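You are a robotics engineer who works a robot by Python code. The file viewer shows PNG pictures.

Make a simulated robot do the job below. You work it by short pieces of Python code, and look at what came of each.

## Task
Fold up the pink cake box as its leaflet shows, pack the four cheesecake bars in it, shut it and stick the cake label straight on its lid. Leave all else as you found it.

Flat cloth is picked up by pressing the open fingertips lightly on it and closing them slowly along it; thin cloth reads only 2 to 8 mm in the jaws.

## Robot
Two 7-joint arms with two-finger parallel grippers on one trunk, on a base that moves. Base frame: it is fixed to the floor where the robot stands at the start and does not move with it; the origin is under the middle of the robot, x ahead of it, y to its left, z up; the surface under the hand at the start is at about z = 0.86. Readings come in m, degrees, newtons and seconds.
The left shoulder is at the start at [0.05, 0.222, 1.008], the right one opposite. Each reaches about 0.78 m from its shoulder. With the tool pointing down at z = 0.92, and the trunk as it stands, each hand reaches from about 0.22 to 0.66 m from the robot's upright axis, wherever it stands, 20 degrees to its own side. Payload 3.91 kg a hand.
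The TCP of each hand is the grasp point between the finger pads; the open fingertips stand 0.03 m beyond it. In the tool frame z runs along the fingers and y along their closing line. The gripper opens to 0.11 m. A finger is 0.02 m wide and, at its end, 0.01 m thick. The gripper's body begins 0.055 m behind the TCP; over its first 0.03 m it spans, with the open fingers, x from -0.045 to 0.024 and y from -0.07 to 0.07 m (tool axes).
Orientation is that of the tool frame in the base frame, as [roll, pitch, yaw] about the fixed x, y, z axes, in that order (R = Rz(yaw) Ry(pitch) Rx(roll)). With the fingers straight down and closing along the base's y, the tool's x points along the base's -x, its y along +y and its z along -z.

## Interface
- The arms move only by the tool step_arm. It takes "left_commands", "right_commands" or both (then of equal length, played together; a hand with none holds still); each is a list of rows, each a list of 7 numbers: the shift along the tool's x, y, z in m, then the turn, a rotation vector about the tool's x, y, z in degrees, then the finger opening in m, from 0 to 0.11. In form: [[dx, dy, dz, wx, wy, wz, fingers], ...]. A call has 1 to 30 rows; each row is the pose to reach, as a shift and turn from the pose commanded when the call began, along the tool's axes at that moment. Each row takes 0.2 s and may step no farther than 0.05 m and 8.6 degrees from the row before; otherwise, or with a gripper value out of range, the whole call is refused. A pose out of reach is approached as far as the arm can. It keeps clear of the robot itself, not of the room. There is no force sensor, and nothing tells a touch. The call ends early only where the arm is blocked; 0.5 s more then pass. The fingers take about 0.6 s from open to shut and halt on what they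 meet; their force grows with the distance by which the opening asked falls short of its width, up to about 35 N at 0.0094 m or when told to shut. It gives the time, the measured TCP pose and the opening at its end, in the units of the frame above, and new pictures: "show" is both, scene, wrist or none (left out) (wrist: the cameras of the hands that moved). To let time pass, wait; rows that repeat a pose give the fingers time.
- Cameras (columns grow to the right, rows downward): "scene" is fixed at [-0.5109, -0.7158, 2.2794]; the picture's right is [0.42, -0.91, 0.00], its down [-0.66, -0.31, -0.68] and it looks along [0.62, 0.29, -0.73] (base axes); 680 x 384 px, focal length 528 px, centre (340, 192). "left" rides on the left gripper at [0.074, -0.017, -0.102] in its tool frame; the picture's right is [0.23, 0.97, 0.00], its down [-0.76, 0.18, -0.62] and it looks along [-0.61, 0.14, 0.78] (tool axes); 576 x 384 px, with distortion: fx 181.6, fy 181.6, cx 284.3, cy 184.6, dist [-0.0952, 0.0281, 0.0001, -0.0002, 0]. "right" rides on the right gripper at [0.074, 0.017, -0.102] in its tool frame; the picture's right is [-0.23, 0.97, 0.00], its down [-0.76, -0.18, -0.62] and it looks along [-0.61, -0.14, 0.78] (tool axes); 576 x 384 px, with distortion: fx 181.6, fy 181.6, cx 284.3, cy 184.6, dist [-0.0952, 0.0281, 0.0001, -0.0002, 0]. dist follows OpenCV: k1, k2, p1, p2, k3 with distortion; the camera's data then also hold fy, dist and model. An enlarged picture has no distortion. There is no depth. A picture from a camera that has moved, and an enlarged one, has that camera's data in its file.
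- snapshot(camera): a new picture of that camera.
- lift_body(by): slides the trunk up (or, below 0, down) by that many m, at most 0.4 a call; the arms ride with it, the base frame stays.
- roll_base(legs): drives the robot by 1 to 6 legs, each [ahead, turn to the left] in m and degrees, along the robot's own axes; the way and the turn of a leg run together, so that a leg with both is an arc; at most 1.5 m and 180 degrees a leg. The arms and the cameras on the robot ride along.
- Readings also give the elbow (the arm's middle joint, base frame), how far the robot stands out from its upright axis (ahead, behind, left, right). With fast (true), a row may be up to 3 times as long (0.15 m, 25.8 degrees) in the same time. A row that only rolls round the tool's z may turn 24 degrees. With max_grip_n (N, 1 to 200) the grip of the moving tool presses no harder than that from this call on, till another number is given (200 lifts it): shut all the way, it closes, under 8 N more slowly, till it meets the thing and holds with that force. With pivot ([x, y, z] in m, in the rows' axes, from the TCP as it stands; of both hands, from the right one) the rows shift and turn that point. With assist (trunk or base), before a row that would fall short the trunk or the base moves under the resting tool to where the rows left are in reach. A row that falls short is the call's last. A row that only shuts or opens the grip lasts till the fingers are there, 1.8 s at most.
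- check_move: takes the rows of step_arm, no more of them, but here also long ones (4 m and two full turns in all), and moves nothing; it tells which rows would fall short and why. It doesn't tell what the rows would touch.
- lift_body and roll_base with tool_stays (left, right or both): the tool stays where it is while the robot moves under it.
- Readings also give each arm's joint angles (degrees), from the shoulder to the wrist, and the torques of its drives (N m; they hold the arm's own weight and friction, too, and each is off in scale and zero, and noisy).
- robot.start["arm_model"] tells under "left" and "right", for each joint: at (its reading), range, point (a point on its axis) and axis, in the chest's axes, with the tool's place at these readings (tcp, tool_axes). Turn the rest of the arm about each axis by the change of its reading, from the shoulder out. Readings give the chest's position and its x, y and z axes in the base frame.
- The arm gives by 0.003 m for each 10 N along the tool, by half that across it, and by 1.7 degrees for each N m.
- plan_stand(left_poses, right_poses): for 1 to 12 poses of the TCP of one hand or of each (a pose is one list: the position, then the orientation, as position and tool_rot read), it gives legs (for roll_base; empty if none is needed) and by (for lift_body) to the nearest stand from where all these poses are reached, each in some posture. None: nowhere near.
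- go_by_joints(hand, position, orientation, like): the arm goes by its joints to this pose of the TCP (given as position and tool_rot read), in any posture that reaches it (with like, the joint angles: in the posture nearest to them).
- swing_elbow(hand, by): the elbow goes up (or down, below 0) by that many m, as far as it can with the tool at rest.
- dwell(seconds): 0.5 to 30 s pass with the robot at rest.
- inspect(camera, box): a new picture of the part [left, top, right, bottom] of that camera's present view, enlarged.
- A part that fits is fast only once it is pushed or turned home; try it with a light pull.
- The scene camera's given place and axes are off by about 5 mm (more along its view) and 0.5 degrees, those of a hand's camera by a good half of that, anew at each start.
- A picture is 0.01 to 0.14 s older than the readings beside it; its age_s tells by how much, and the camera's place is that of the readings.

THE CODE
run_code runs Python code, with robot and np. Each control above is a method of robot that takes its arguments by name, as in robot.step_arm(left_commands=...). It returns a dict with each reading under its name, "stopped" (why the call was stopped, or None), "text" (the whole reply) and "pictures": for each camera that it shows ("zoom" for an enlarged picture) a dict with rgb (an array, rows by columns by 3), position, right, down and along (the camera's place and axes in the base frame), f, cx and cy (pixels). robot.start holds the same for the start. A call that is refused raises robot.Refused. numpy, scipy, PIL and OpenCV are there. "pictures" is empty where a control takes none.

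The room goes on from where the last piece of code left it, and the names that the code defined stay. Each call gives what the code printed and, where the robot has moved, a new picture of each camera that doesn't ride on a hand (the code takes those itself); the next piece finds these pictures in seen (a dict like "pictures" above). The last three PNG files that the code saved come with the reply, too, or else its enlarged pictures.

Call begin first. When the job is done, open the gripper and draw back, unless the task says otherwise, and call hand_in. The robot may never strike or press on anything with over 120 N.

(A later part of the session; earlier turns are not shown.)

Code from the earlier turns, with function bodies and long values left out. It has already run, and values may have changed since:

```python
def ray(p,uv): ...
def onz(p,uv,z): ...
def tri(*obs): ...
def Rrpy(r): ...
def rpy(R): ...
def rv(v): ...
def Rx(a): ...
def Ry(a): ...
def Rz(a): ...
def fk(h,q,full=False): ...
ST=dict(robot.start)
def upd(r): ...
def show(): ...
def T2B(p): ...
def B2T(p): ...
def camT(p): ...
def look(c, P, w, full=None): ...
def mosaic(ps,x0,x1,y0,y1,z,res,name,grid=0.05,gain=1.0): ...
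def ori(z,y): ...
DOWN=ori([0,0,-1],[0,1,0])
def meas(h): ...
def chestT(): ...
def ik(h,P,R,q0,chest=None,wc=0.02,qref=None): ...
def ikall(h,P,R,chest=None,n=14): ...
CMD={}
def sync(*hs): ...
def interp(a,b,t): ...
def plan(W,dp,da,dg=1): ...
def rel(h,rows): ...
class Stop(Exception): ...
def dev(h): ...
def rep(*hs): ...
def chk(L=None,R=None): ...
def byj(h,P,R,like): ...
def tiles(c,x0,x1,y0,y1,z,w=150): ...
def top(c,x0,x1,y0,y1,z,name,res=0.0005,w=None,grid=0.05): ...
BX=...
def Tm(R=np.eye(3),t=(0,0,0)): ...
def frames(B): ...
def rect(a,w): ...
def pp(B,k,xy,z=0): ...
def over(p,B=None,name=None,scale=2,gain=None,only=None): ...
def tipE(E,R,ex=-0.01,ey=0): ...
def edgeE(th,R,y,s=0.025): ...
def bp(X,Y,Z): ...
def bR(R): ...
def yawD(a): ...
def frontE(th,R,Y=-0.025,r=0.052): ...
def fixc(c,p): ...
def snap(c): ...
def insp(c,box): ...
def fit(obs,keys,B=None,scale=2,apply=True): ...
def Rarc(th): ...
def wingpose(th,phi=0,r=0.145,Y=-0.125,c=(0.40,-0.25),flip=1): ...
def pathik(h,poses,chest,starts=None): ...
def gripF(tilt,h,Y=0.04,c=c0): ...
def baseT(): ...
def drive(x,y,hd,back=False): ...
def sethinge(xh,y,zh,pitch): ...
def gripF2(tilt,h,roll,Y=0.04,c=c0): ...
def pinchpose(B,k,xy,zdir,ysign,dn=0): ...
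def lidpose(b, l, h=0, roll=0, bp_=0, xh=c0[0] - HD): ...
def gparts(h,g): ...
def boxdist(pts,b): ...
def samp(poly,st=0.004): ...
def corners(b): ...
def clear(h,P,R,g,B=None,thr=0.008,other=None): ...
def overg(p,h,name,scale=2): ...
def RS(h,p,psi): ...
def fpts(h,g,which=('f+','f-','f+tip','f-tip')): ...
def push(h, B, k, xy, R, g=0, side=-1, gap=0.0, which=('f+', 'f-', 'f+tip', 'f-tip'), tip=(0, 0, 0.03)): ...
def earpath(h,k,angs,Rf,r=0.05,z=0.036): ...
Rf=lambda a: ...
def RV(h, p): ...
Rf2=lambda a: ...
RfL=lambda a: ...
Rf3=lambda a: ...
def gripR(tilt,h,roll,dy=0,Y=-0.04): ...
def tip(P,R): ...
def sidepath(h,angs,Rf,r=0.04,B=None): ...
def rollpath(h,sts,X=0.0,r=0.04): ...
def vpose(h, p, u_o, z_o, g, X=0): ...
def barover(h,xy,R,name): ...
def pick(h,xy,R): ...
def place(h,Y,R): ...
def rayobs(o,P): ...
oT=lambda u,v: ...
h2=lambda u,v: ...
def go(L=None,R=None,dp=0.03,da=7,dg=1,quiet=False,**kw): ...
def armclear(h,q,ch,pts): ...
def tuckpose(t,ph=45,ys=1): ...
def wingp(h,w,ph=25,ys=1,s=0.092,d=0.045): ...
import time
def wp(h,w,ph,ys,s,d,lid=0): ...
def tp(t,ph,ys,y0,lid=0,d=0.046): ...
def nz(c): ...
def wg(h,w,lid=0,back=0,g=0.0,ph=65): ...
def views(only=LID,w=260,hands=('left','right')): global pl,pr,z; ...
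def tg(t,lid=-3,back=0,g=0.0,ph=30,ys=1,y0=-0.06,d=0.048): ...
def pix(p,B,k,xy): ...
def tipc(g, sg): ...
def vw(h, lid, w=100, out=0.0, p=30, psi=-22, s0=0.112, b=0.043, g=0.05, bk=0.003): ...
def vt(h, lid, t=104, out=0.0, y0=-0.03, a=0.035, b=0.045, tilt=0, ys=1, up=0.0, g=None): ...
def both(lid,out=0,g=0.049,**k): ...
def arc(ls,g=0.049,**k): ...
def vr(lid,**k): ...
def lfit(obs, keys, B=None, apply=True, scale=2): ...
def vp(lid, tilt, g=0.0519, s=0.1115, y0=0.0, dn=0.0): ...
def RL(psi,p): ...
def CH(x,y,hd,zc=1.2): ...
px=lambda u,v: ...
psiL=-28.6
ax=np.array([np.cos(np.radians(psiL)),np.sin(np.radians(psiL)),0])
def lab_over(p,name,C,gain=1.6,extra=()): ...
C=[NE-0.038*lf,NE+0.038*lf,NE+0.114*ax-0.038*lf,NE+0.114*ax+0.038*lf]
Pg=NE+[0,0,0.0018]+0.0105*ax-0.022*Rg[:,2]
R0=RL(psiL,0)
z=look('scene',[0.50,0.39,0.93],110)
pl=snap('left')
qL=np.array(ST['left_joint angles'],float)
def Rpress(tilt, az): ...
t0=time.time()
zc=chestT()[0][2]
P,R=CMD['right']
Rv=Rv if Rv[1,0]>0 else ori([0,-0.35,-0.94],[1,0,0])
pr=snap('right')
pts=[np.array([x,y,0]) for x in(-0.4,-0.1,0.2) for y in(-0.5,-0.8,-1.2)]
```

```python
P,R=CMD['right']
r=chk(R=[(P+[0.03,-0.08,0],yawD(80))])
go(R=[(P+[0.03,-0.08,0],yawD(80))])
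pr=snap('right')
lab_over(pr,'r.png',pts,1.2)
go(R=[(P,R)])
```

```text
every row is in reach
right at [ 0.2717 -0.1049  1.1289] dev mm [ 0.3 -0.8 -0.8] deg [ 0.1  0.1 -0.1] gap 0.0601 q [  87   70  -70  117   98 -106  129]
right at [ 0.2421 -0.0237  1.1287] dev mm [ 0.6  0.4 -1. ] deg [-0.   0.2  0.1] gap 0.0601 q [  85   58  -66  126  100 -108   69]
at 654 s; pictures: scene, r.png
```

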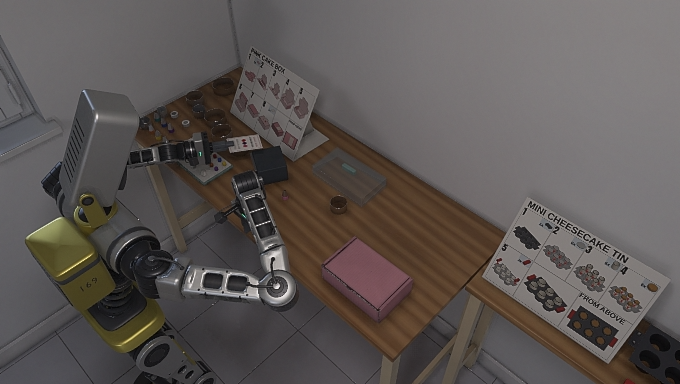

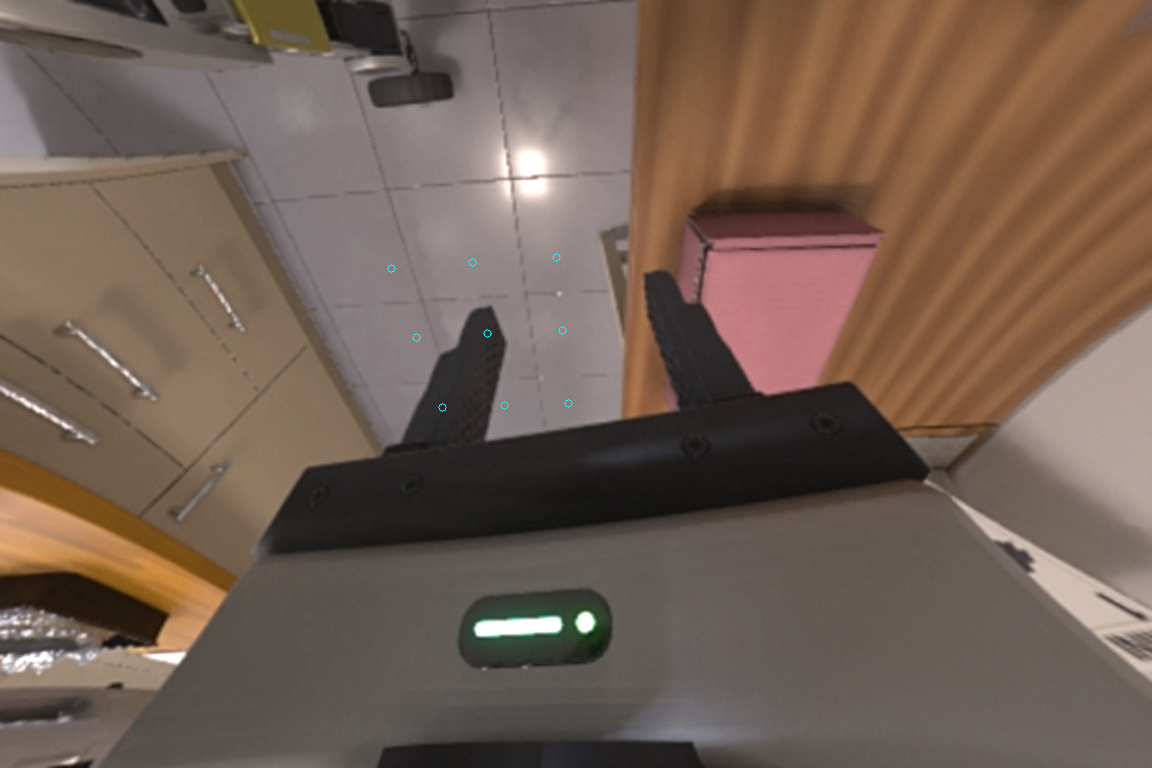

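```python
drive(-0.10,-0.48,20);rep()
z=look('scene',bp(0,0.05,0.1),220);over(z,name='z.png',only=['lid','f','tl','tr'])
```

```text
[[0, -90.83412130846926], [0.671013658960409, 0], [0, 109.68412130846923]] None [-0.097 -0.475 20.25 ]
left at [ 0.3542 -0.0929  1.0498] dev mm [0. 0. 0.] deg [0. 0. 0.] gap 0.0001 q [ 25  52 -38 105  16  -9 130]
right at [ 0.2998 -0.5626  1.1288] dev mm [0. 0. 0.] deg [0. 0. 0.] gap 0.0601 q [  85   58  -66  126  100 -108   69]
at 666 s; pictures: scene, z.png
```

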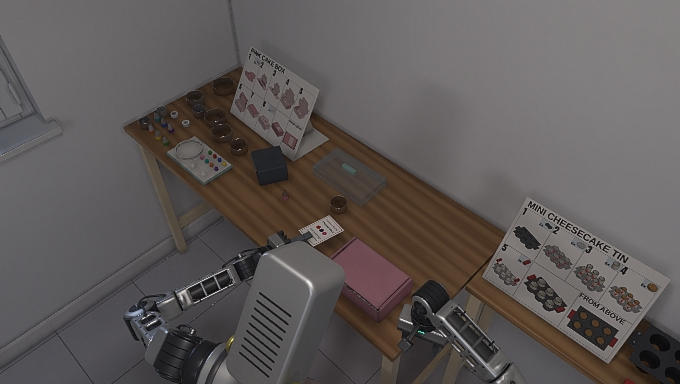

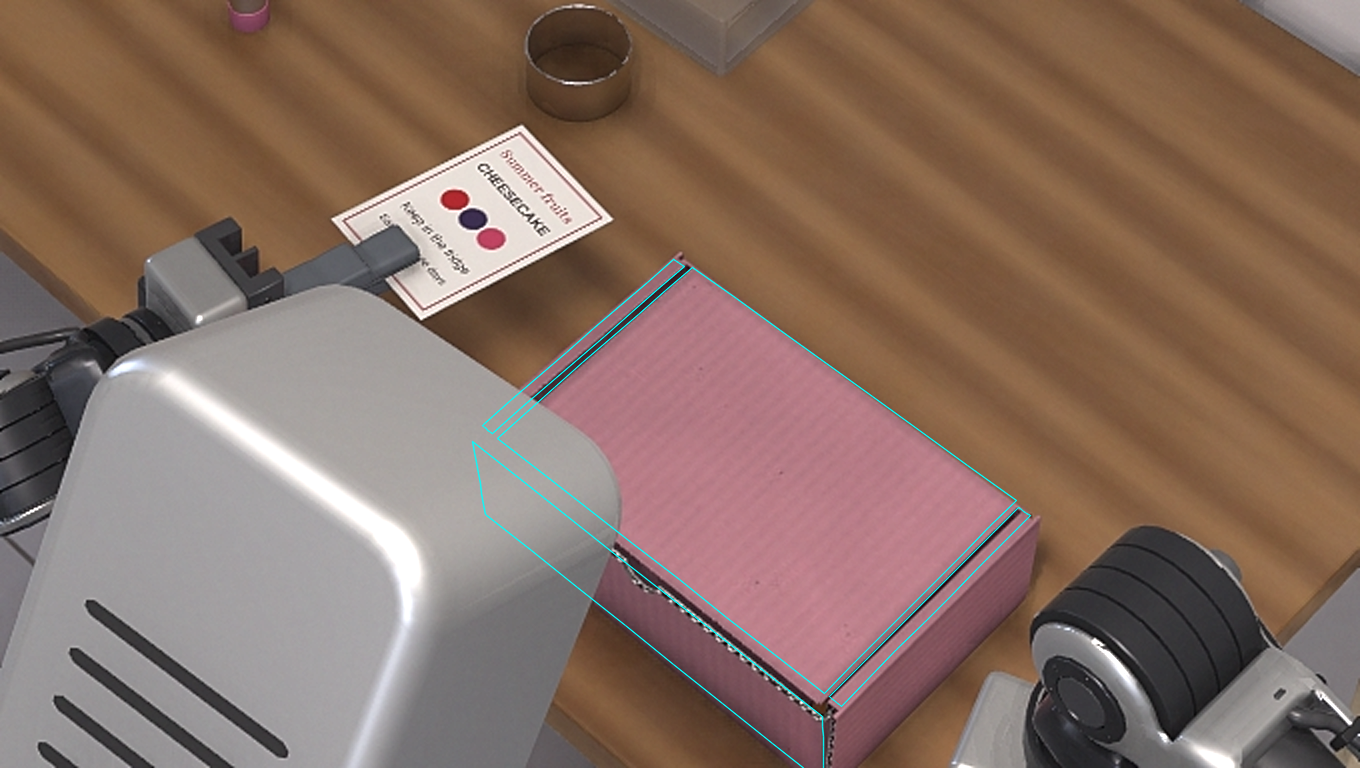

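```python
P,R=meas('left')
def onplane(p,uv,P,n):
    o,d=ray(p,uv);return o+d*((P-o)@n)/(d@n)
for n,uv in dict(nl=(332,218),fl=(522,125),fr=(613,219),nr=(422,319)).items(): print(n,(R.T@(onplane(z,px(*uv),P,R[:,1])-P)).round(4))
ZB=z
for n,uv in dict(bl=(681,252),br=(1040,518),lid_bl=(692,266),lid_br=(1022,509),lid_fr=(828,697)).items(): print(n,onz(z,px(*uv),0.9355 if n!='lid_fr' else 0.9335).round(4))
Wr=[([0.42,-0.42,1.12],Rpress(10,45),0.0),([0.50,-0.30,1.09],Rpress(15,45),0.0)]
r=chk(R=Wr)
if 'every row' in r['text']:
    go(R=Wr);sync('right')
    pr=snap('right');over(pr,name='r.png',only=['lid','f','tl','tr'])
```

```text
nl [-0.037  -0.      0.0116]
fl [-0.0363  0.      0.1251]
fr [ 0.0391 -0.      0.1249]
nr [0.0393 0.     0.0113]
bl [ 0.5404 -0.1353  0.9355]
br [ 0.5404 -0.3739  0.9355]
lid_bl [ 0.5376 -0.1458  0.9355]
lid_br [ 0.5384 -0.3643  0.9355]
lid_fr [ 0.3945 -0.3635  0.9335]
every row is in reach
right at [ 0.5005 -0.3023  1.0891] dev mm [ 0.5 -2.3 -0.9] deg [ 0.1 -0.1  0. ] gap 0.0 q [ 87   6 -73  49  72 -86  16]
at 669 s; pictures: scene, r.png
```

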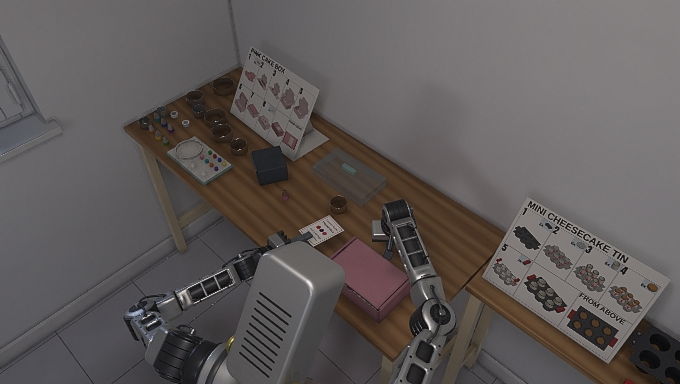

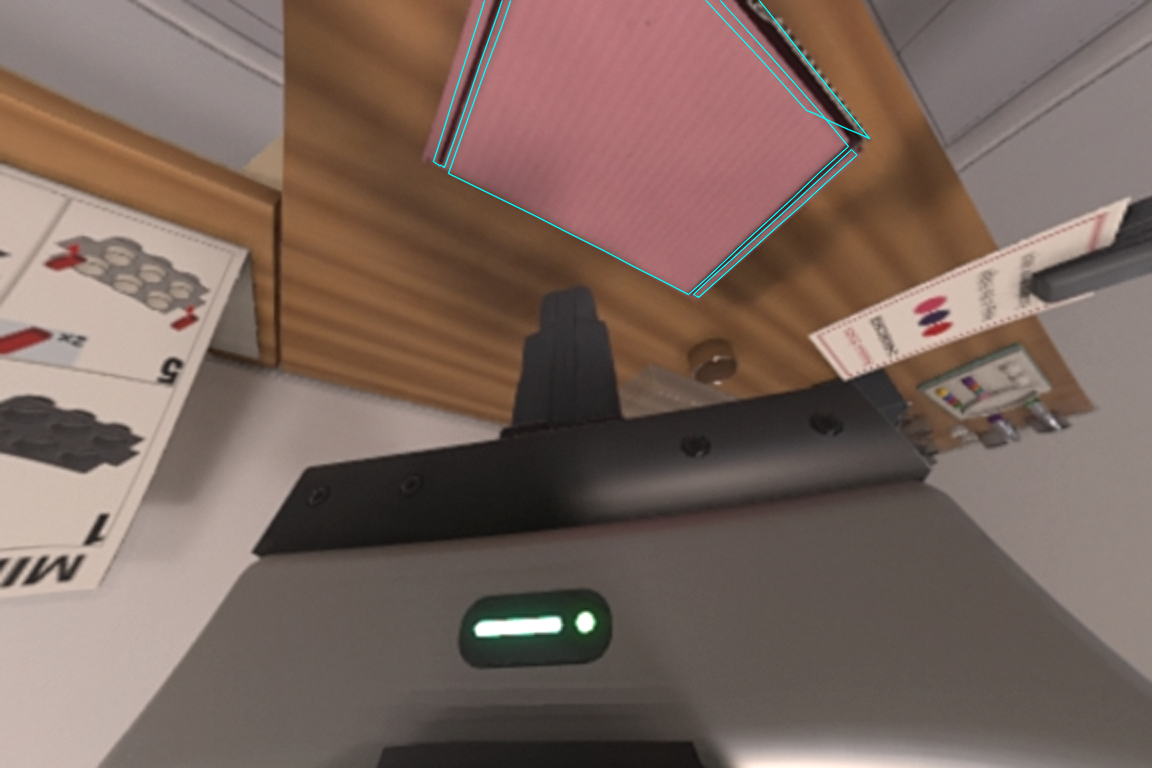

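```python
BX.update(x=0.4640,y=-0.2546,yaw=0.1,lid=91,tk=88)
FE=np.array([0.0013,0,0.126]);ADJ=np.zeros(3);APSI=0.0
def lp(h,p=10):
    R=RL(BX['yaw']+APSI,p);return bp(0.0575,-0.0193,0.0752+0.0005+h)+ADJ-R@FE,R,0.0
print(clear('left',*lp(0),thr=0.012))
Rr=[([0.56,-0.42,1.08],Rpress(15,45),0.0)]
Lw=[([0.37,-0.2,1.05],RL(-5,8),0.0),lp(0.06),lp(0.02)]
go(R=Rr)
r=chk(L=Lw+[lp(0),(lp(0)[0]-0.04*lp(0)[1][:,2],None)])
if 'every row' in r['text']:
    go(L=Lw,dp=0.02)
    def tgtC(h=0.0): return [bp(X,Y,0.0752+h) for X in(-0.0565,0.0575) for Y in(-0.0573,0.0187)]
    def heldC():
        P,R=meas('left');return [P+R@[0.0013+x,0,zz] for zz in(0.012,0.126) for x in(0.038,-0.038)]
    z=look('scene',bp(0,0,0.08),150);lab_over(z,'z.png',tgtC(),1.5,extra=heldC())
    pr=snap('right');lab_over(pr,'r.png',tgtC(),1.1,extra=heldC())
    print({k:np.round(v,3) for k,v in ST.items() if 'elbow' in k})
```

```text
{'f+:f': 8, 'f+tip:lid': 9, 'f+:lid': 8, 'f+:tk': 9}
right at [ 0.5594 -0.4171  1.0821] dev mm [-0.6  2.9  2.1] deg [ 0.1 -0.   0.1] gap 0.0 q [ 84  21 -69  53  73 -86   4]
every row is in reach
left at [ 0.3977 -0.2732  0.9771] dev mm [ 0.3 -0.4 -0.5] deg [ 0.1 -0.3 -0.1] gap 0.0001 q [ 15  11 -38 100 -24 -32 131]
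{'left_elbow': array([-0.111, -0.148,  0.953]), 'right_elbow': array([ 0.096, -0.724,  1.215])}
at 674 s; pictures: scene, z.png, r.png
```

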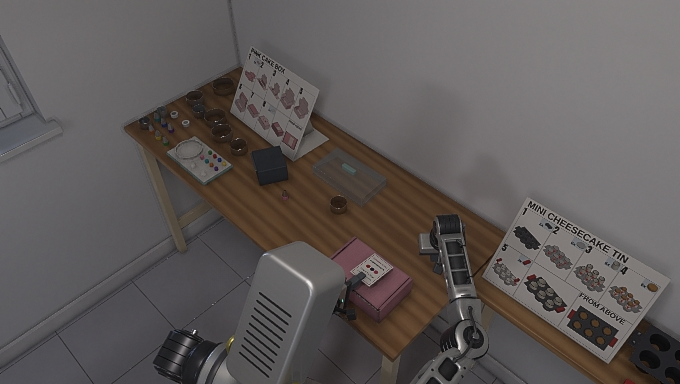

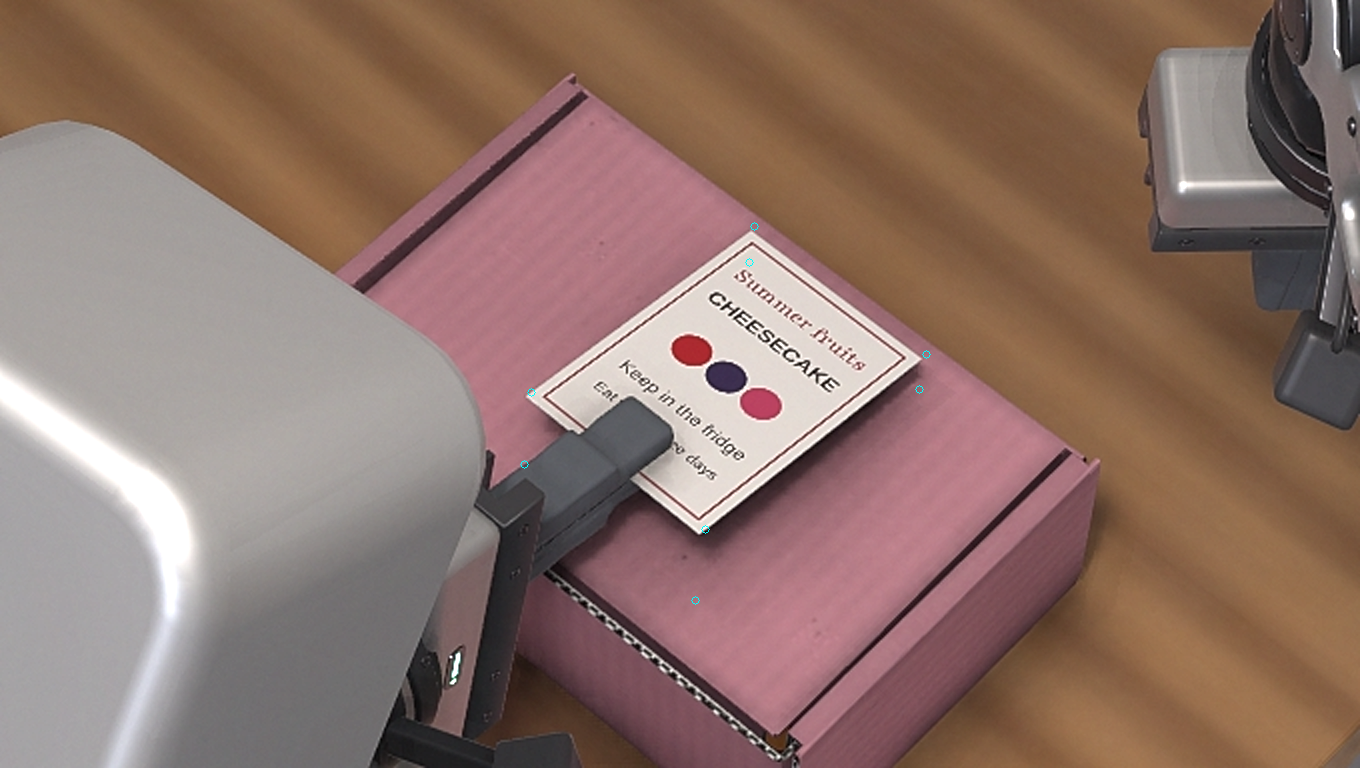

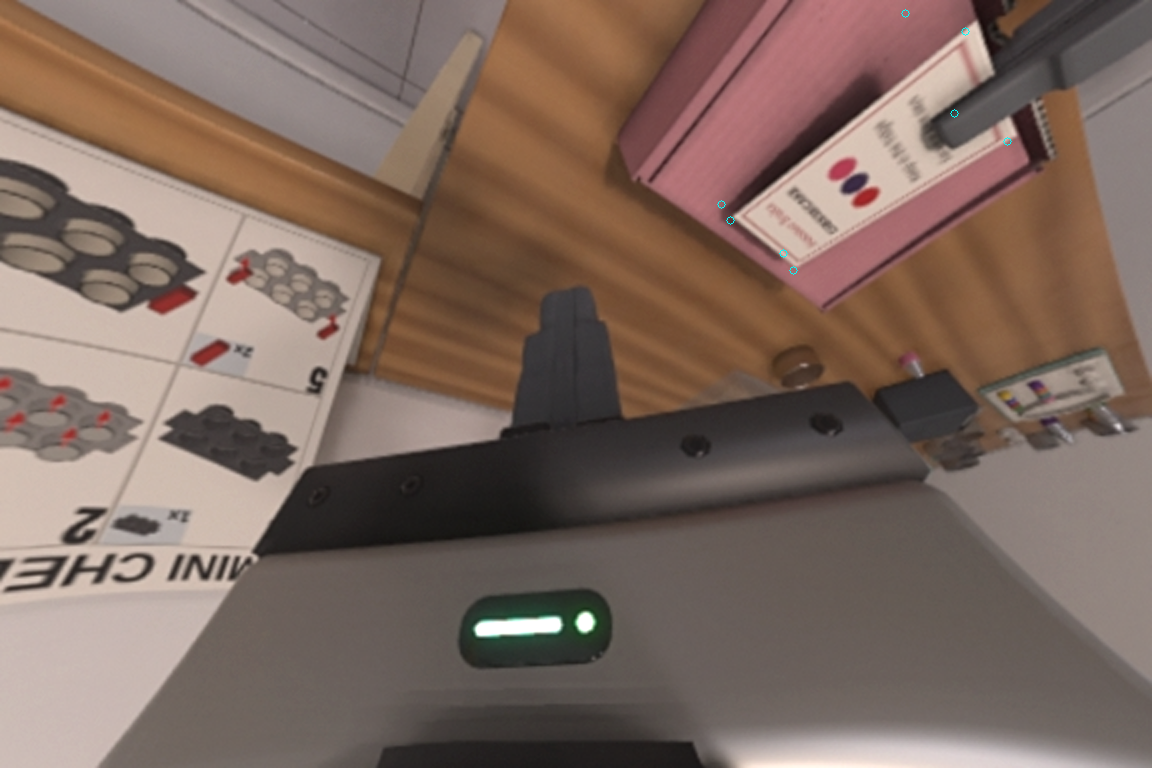

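```python
r2=look('right',bp(0.04,-0.01,0.08),230);over(r2,name='r.png',only=[],gain=1.2)
ZH=z
```

```text
at 674 s; pictures: r.png
```

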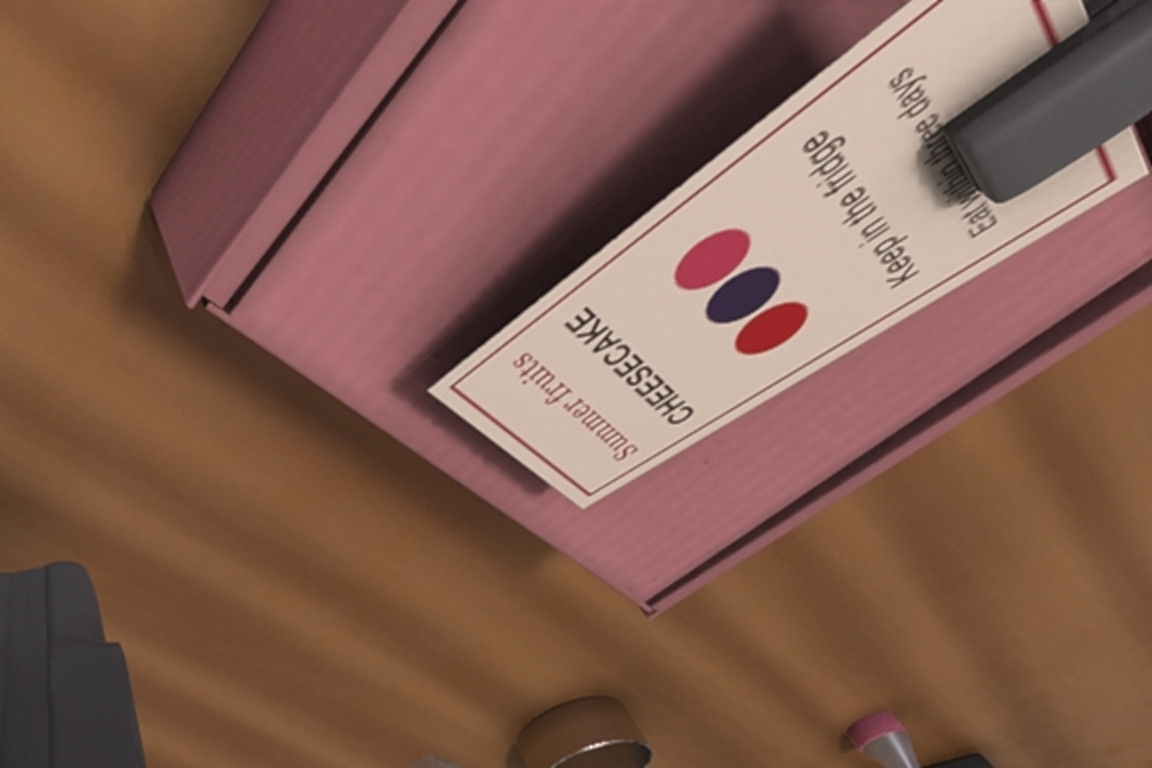

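```python
T={}
for n,a,b in (('fl',(751,232),(583,509)),('fr',(921,359),(428,390)),('nl',(526,396),(1149,174)),('bl',(573,75),(653,617)),('br',(1099,461),(190,307)),('lbl',(588,95),(649,603)),('lbr',(1066,449),(226,313))):
    X,e=tri((ZH,px(*a)),(r2,px(*b)));T[n]=X;print(n,X.round(4),e)
bm=(T['bl']+T['br'])/2;fm=(T['fl']+T['fr'])/2
yaw=lambda v:np.degrees(np.arctan2(-v[0],v[1]))
print('box yaw',yaw(T['bl']-T['br']),'label yaw',yaw(T['fl']-T['fr']),np.degrees(np.arctan2(*(T['fl']-T['nl'])[[1,0]])),'far edge - box rear',(fm-bm).round(4),'want',(0.0575-0.0765,-0.0193))
print([c.round(4) for c in heldC()])
```

```text
fl [ 0.519  -0.2373  0.9573] [0.0003, 0.0003]
fr [ 0.5192 -0.3125  0.9563] [0.0001, 0.0001]
nl [ 0.4069 -0.2365  0.9761] [0.0, 0.0]
bl [ 0.538  -0.1377  0.938 ] [0.0002, 0.0002]
br [ 0.5412 -0.3731  0.9353] [0.0004, 0.0004]
lbl [ 0.5347 -0.1479  0.9385] [0.0002, 0.0002]
lbr [ 0.5381 -0.362   0.9334] [0.0002, 0.0002]
box yaw 0.7787914639427777 label yaw 0.15147701655869128 -0.41242645741371553 far edge - box rear [-0.0204 -0.0195  0.0202] want (-0.018999999999999996, -0.0193)
[array([ 0.4096, -0.3124,  0.975 ]), array([ 0.4095, -0.2364,  0.9751]), array([ 0.5219, -0.3123,  0.9558]), array([ 0.5219, -0.2363,  0.9559])]
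at 674 s; pictures: none, as the robot has not moved
```

```python
ADJ=np.array([0.0014,0.0002,0]);APSI=0.25
go(L=[lp(0.005)],dp=0.005)
d=meas('left')[0]-CMD['left'][0];print(d)
go(L=[lp(0.0)],dp=0.0015)
z=look('scene',bp(0,0,0.08),150);lab_over(z,'z0.png',tgtC(),1.5)
Rp=Rpress(15,45)
def rp(X,Y,Z,R=None):
    # lowest tip corner on the robot's side at box (X,Y,Z)
    R=Rp if R is None else R
    c=np.array([[x,y,0.03] for x in(-.0105,.0105) for y in(-.0085,.0085)])@R.T
    i=np.argmin(c[:,2]+0.17*c[:,0]);return bp(X,Y,Z)-c[i],R,0.0
ZL=0.0752+0.001+0.011*np.tan(np.radians(10))
print(clear('right',*rp(0.0465,-0.0193,ZL),thr=0.01,other=lp(0)))
go(R=[rp(0.0465,-0.03,ZL+0.06),rp(0.0465,-0.0193,ZL+0.008)],dp=0.02)
z=look('scene',bp(0,0,0.08),150);lab_over(z,'z.png',tgtC(),1.5)
l6=look('left',bp(0.05,-0.019,0.08),100);over(l6,name='l.png',only=[],gain=1.4)
```

```text
left at [ 0.3988 -0.2738  0.9625] dev mm [-0.1 -0.8 -0.1] deg [ 0.1 -0.2 -0.3] gap 0.0001 q [ 14  10 -38  98 -26 -29 131]
[-0.0001 -0.0008 -0.0001]
left at [ 0.3991 -0.2733  0.9576] dev mm [ 0.3 -0.2  0. ] deg [ 0.1 -0.2 -0.4] gap 0.0001 q [ 13   9 -37  97 -26 -28 131]
{'f-tip:b': 8, 'f+tip:lid': 3, 'f-tip:lid': 3}
right at [ 0.5172 -0.2784  0.9773] dev mm [-1.  -0.3 -0.5] deg [ 0.1 -0.1  0. ] gap 0.0 q [ 78  -7 -70  23  65 -72   4]
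at 678 s; pictures: scene, z0.png, z.png, l.png
```

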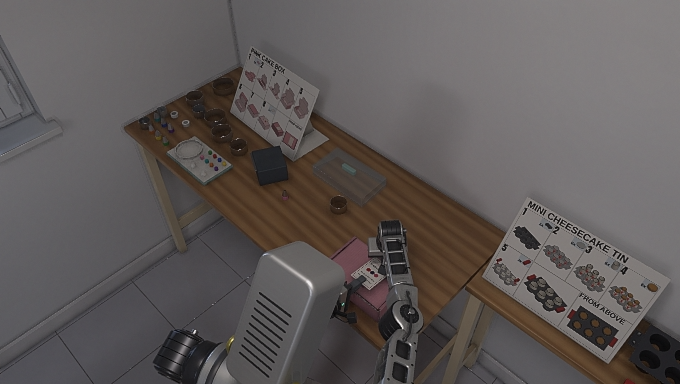

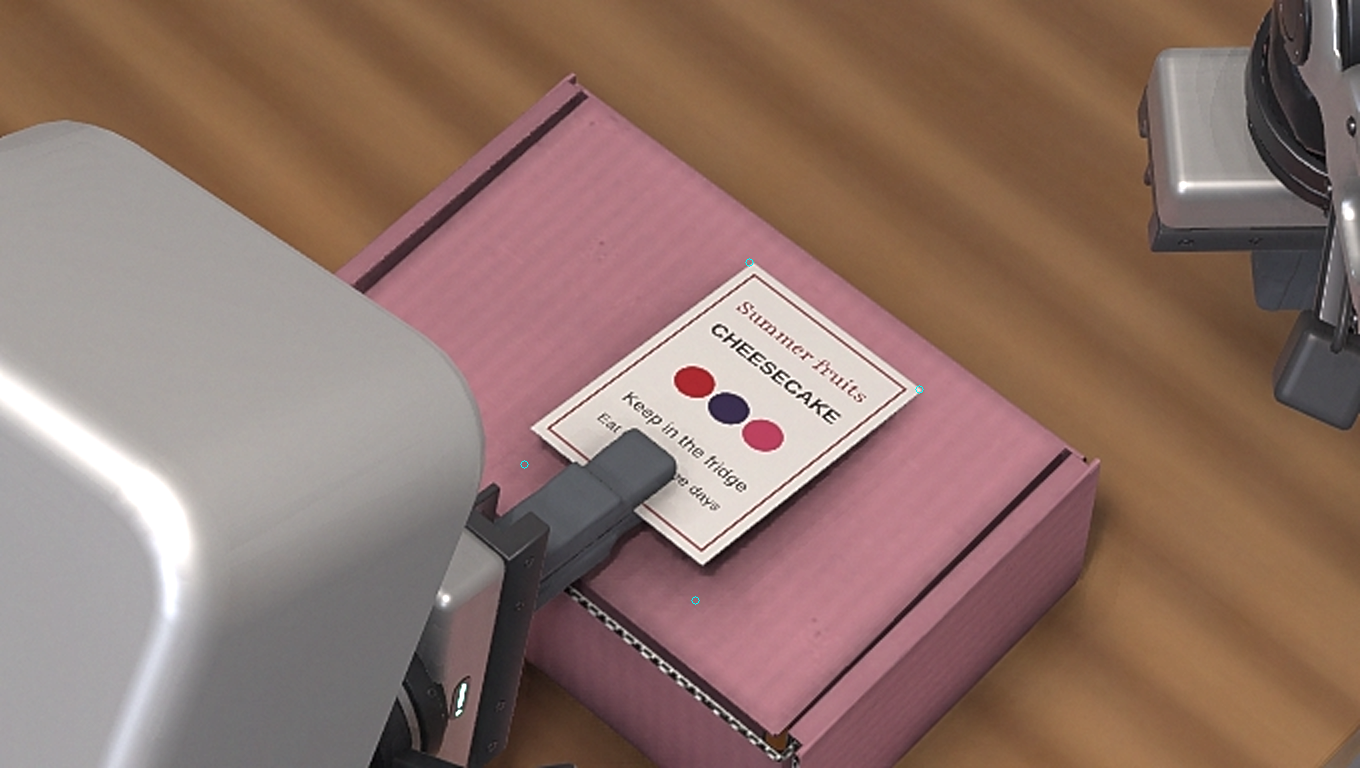

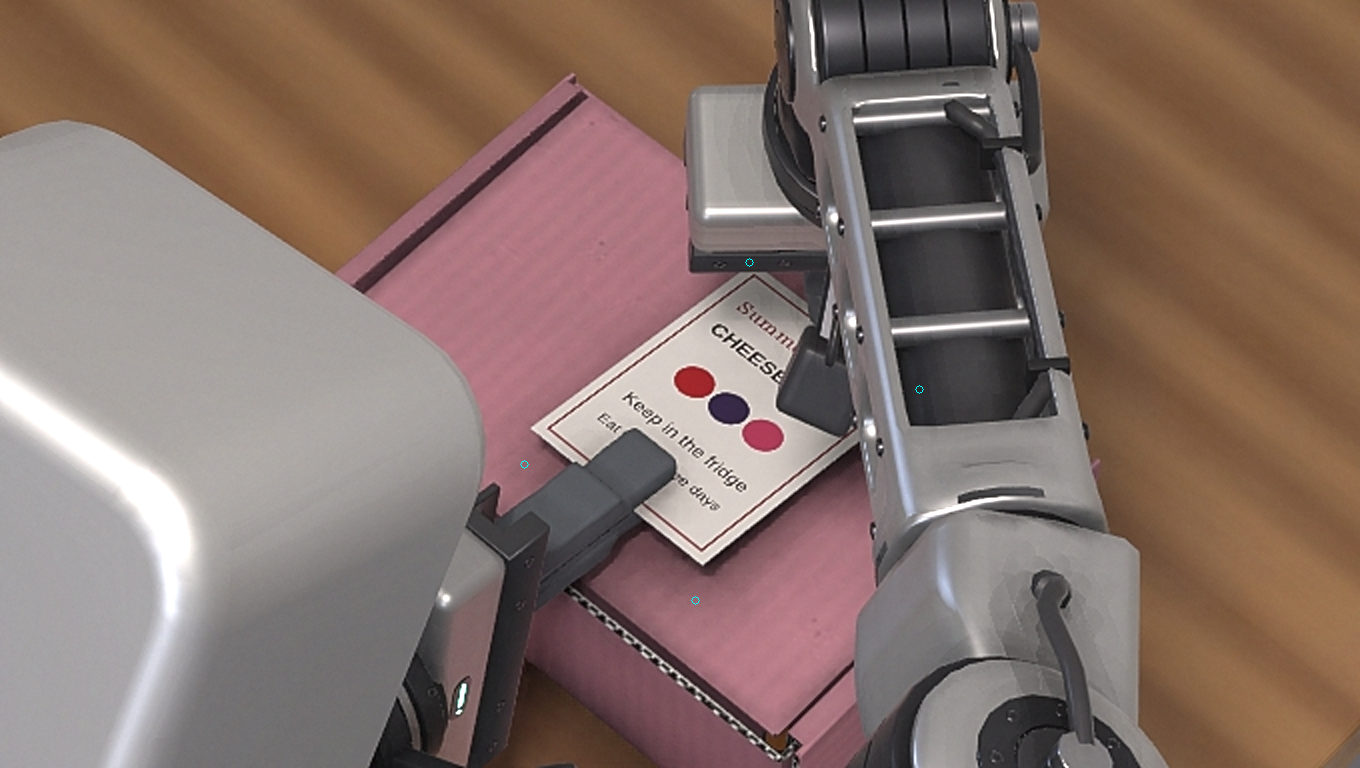

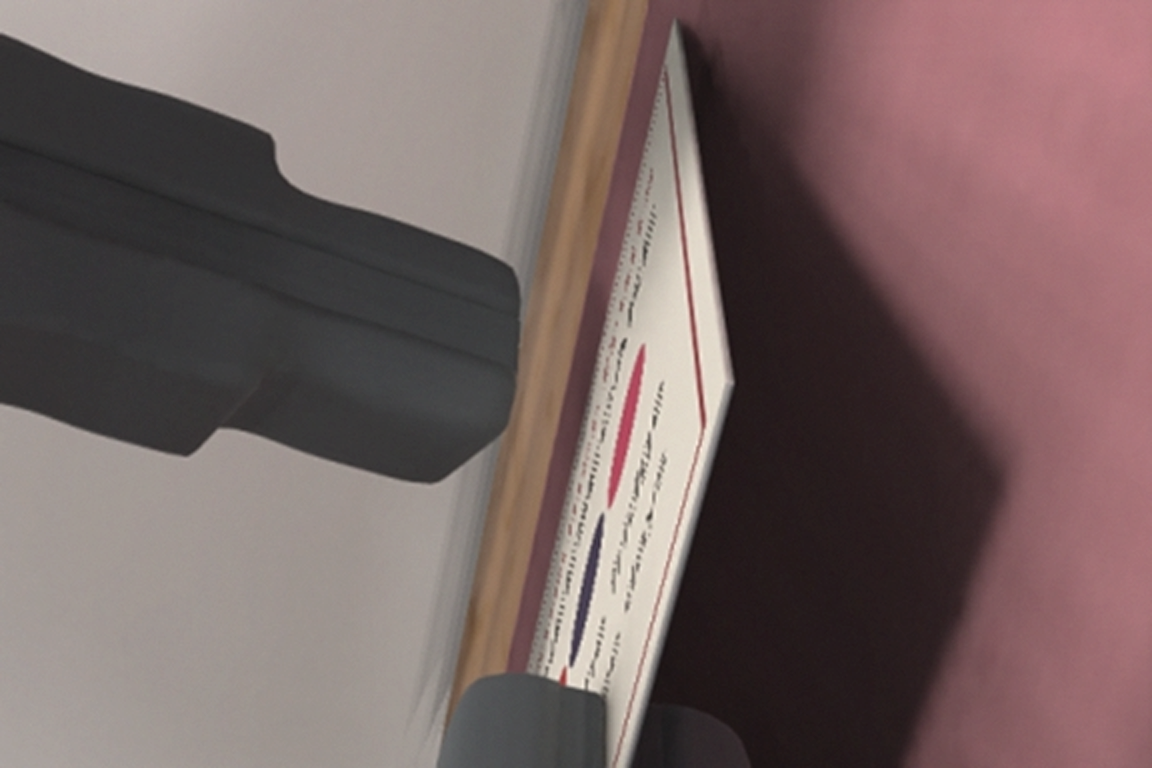

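```python
for dz in (0.003,0.001,-0.001,-0.0025):
    go(R=[rp(0.0465,-0.0193,ZL+dz)],dp=0.002,quiet=True)
    print(dz,((meas('right')[0]-CMD['right'][0])*1000).round(1),np.round(ST['right_joint torques'],1),np.round(ST['left_joint torques'],1))
l6=look('left',bp(0.05,-0.019,0.08),100);over(l6,name='l.png',only=[],gain=1.4)
r2=look('right',bp(0.04,-0.019,0.078),200);over(r2,name='r.png',only=[],gain=1.2)
```

```text
0.003 [-0.8  0.5  1.1] [16.3 -1.2  2.   1.9 -0.   0.2  0. ] [ 9.2 -2.   1.3  6.6 -0.1  0.6 -0.1]
0.001 [-0.8  0.7  0.3] [16.2 -1.2  1.8  2.2 -0.1  0.3 -0. ] [ 9.2 -1.9  1.1  6.6 -0.1  0.7 -0.1]
-0.001 [-0.5  1.   0.5] [16.1 -1.4  1.8  1.8  0.   0.3 -0. ] [ 9.3 -1.9  1.6  6.6 -0.1  0.6 -0.1]
-0.0025 [-0.8  1.4  2.7] [15.4 -1.   1.7  1.9 -0.   0.3 -0.1] [ 9.9 -2.6  1.6  6.6 -0.2  0.7 -0.1]
at 681 s; pictures: scene, l.png, r.png
```

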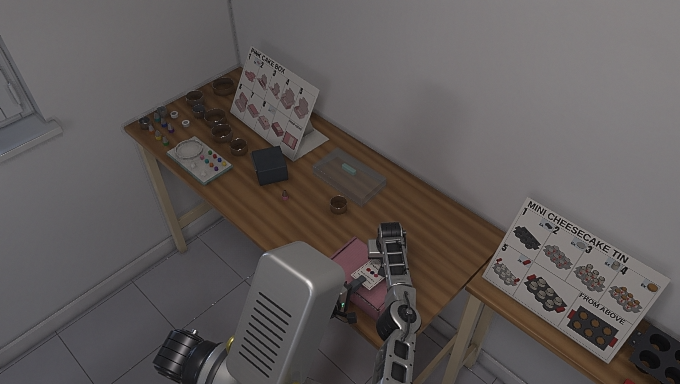

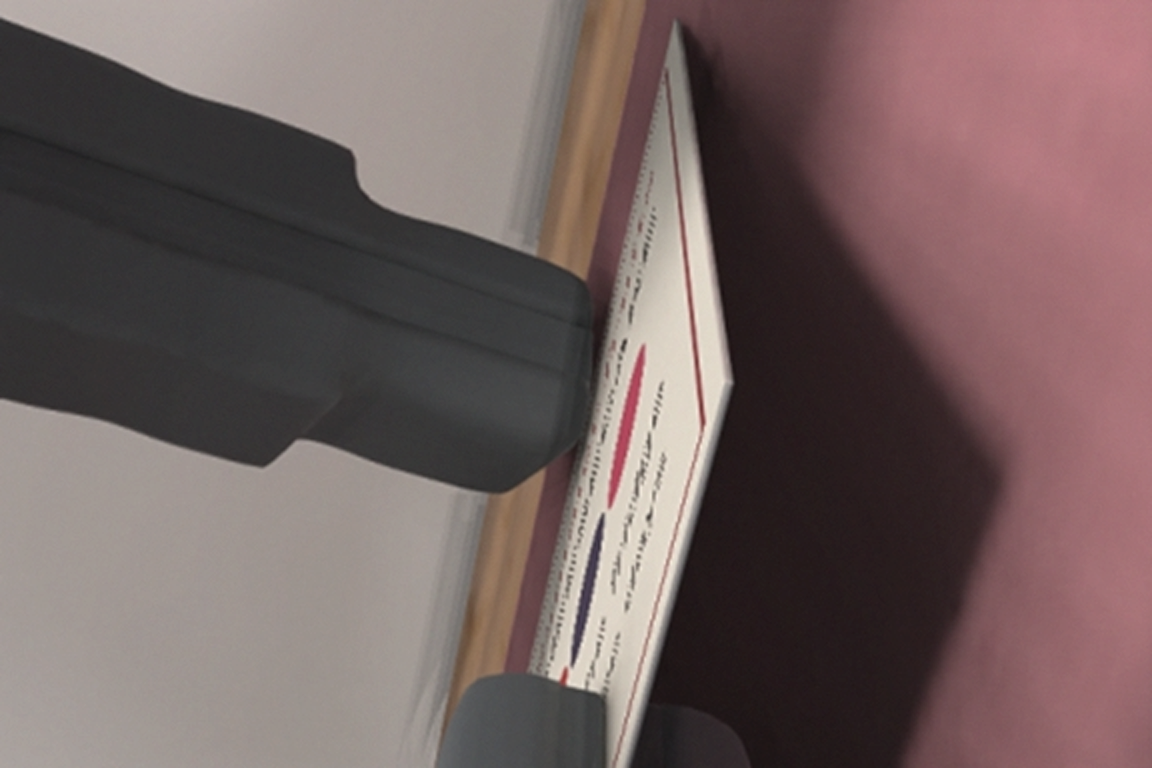

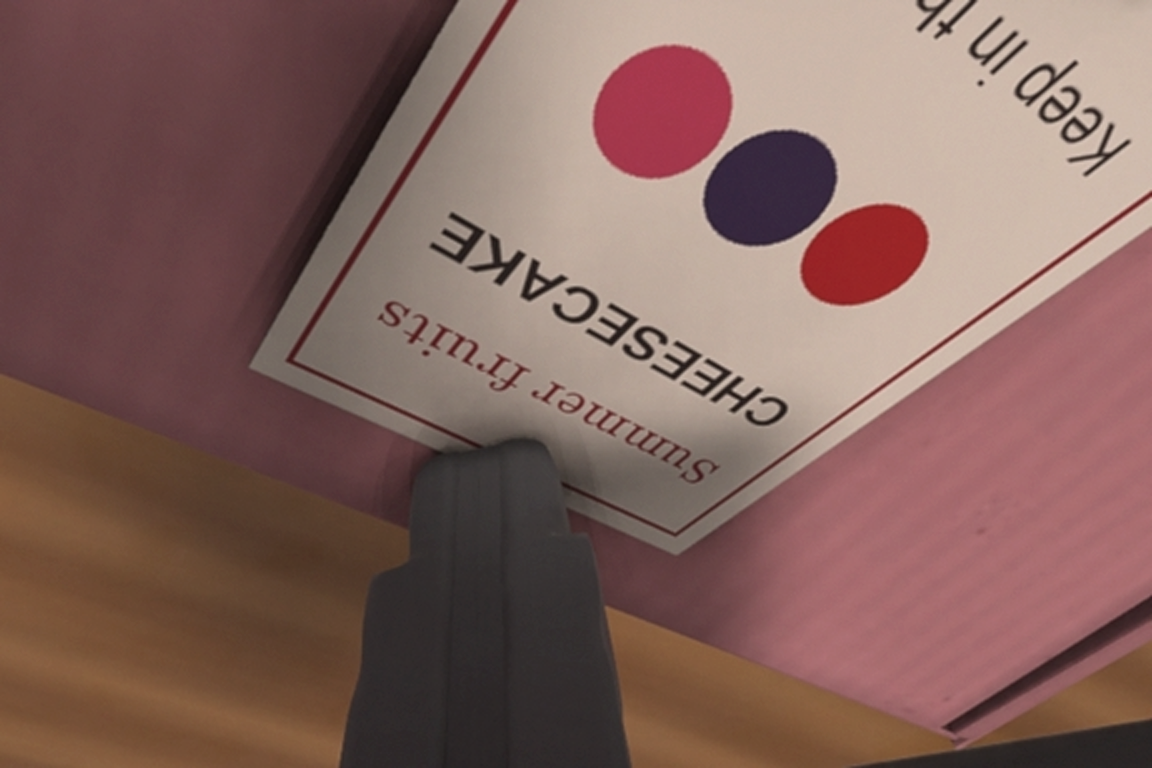

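```python
go(R=[rp(0.0465,-0.0193,ZL-0.004)],dp=0.001,quiet=True)
print(((meas('right')[0]-CMD['right'][0])*1000).round(1),np.round(ST['right_joint torques'],1),np.round(ST['left_joint torques'],1))
P,R=CMD['left']
go(L=[(P-0.002*R[:,1],R,0.008)],dp=0.001,dg=0.004)
go(L=[(P-0.002*R[:,1]-0.009*R[:,2],R,0.008)],dp=0.0015)
r2=look('right',bp(0.0,-0.019,0.078),330);over(r2,name='r.png',only=[],gain=1.2)
l6=look('left',bp(-0.02,-0.019,0.085),180);over(l6,name='l.png',only=[],gain=1.4)
z=look('scene',bp(0,0,0.08),150);lab_over(z,'z.png',tgtC(),1.5)
```

```text
[-0.8  1.5  3.9] [14.  -1.4  1.8  1.7 -0.1  0.3 -0. ] [ 9.4 -2.6  1.6  7.  -0.1  0.8 -0.1]
left at [ 0.4001 -0.2732  0.9601] dev mm [ 0.9 -0.2  0.6] deg [ 0.1 -0.1  0.3] gap 0.0078 q [ 13   9 -37  97 -27 -29 131]
left at [ 0.3905 -0.2728  0.9609] dev mm [ 0.2  0.4 -0.2] deg [ 0.1 -0.1  0.3] gap 0.0078 q [ 12   9 -37  99 -27 -29 131]
at 684 s; pictures: scene, r.png, l.png, z.png
```

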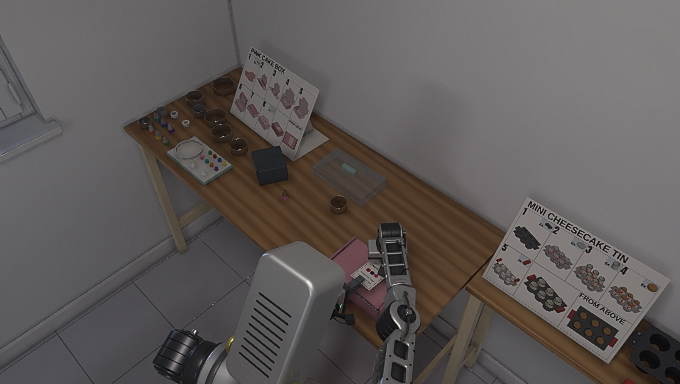

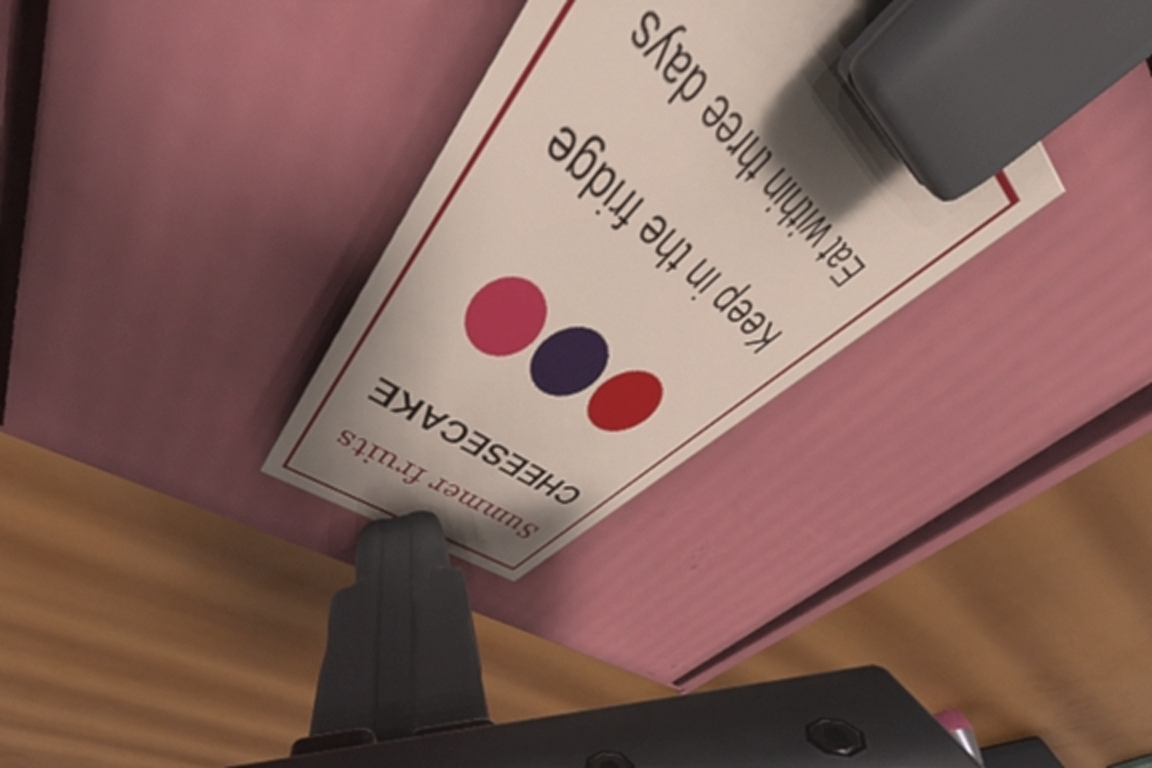

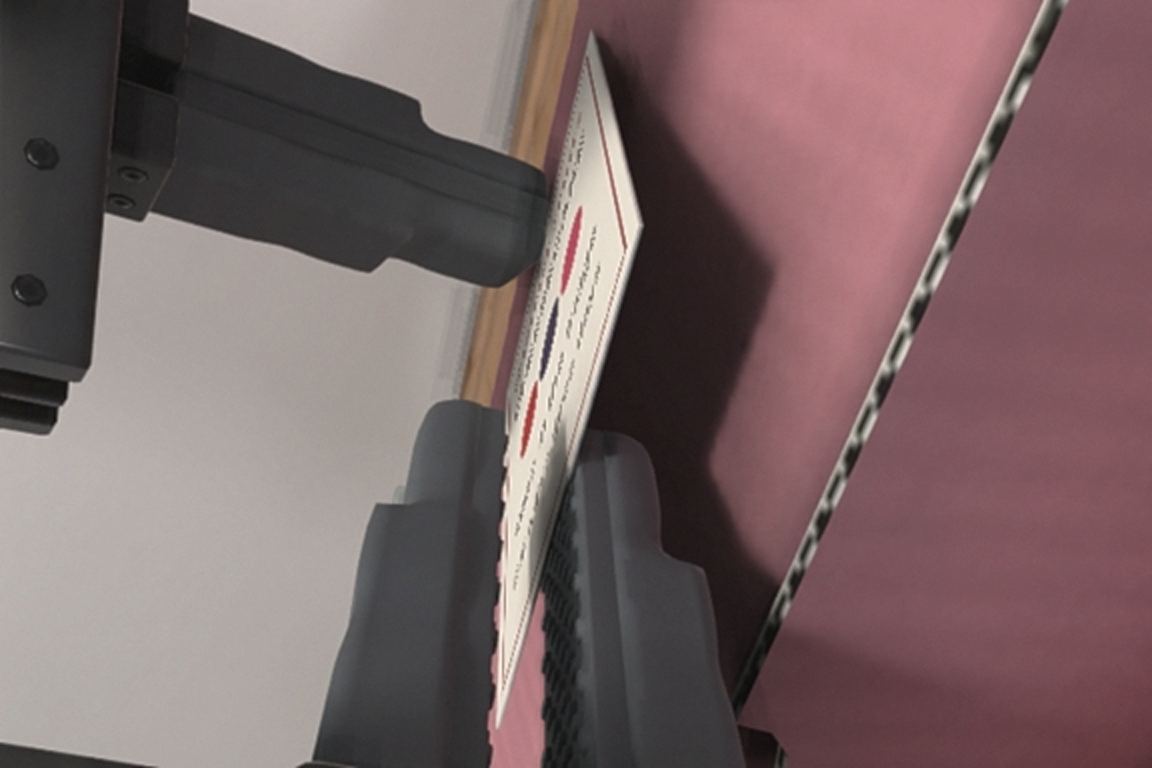

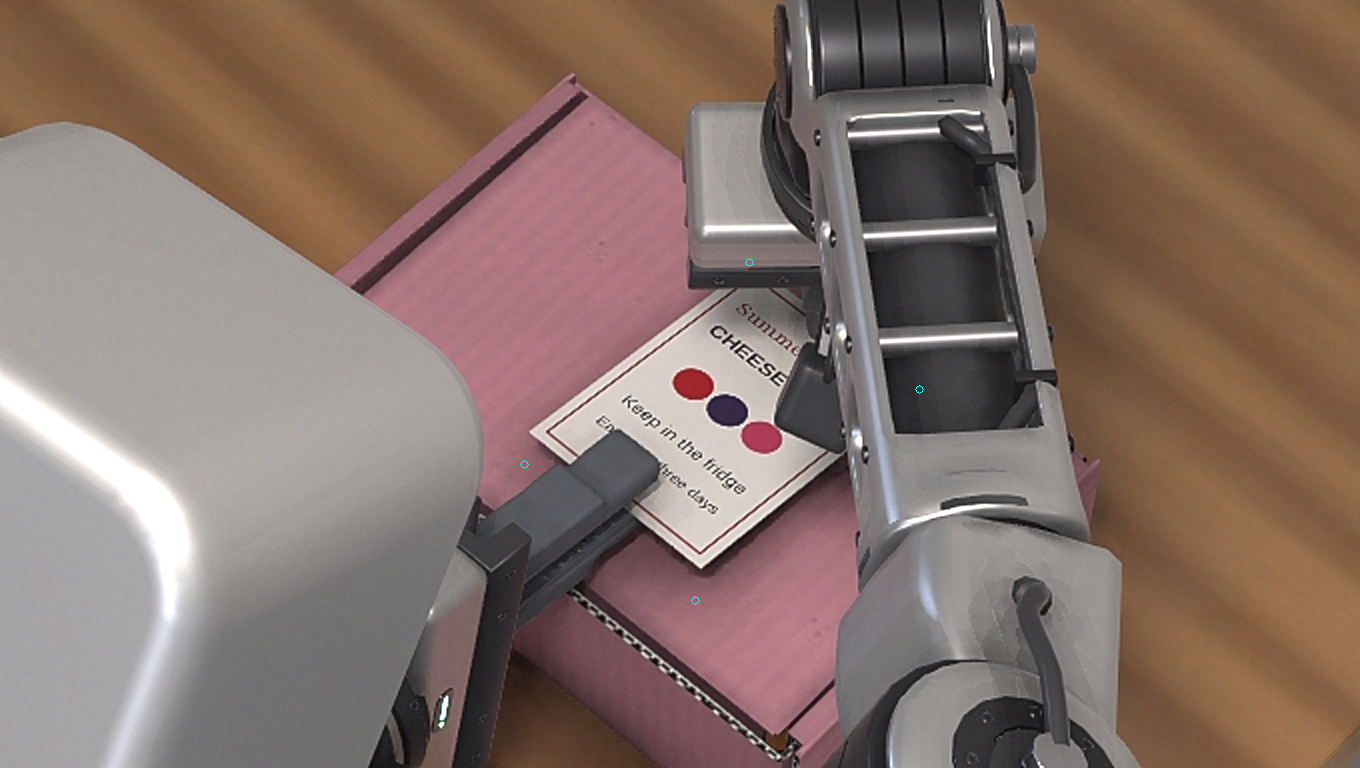

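```python
P,R=CMD['left']
go(L=[(P+[0,0,-0.003]-0.003*R[:,2],R,0.008),(P+[0,0,-0.004]-0.018*R[:,2],R,0.008)],dp=0.0012)
go(L=[(P+[0,0,0.004]-0.05*R[:,2],R,0.008)],dp=0.008)
r2=look('right',bp(0.0,-0.019,0.078),400);over(r2,name='r.png',only=[],gain=1.2)
z=look('scene',bp(0,0,0.08),150);lab_over(z,'z.png',tgtC(),1.5)
```

```text
left at [ 0.3737 -0.2733  0.9608] dev mm [ 1.1 -0.1  0.6] deg [ 0.1 -0.1  0.3] gap 0.0078 q [  9  12 -38 103 -28 -31 132]
left at [ 0.3402 -0.2719  0.9736] dev mm [-0.8  1.6 -0.2] deg [ 0.1 -0.1  0.2] gap 0.0078 q [  5  15 -38 112 -27 -34 131]
at 689 s; pictures: scene, r.png, z.png
```

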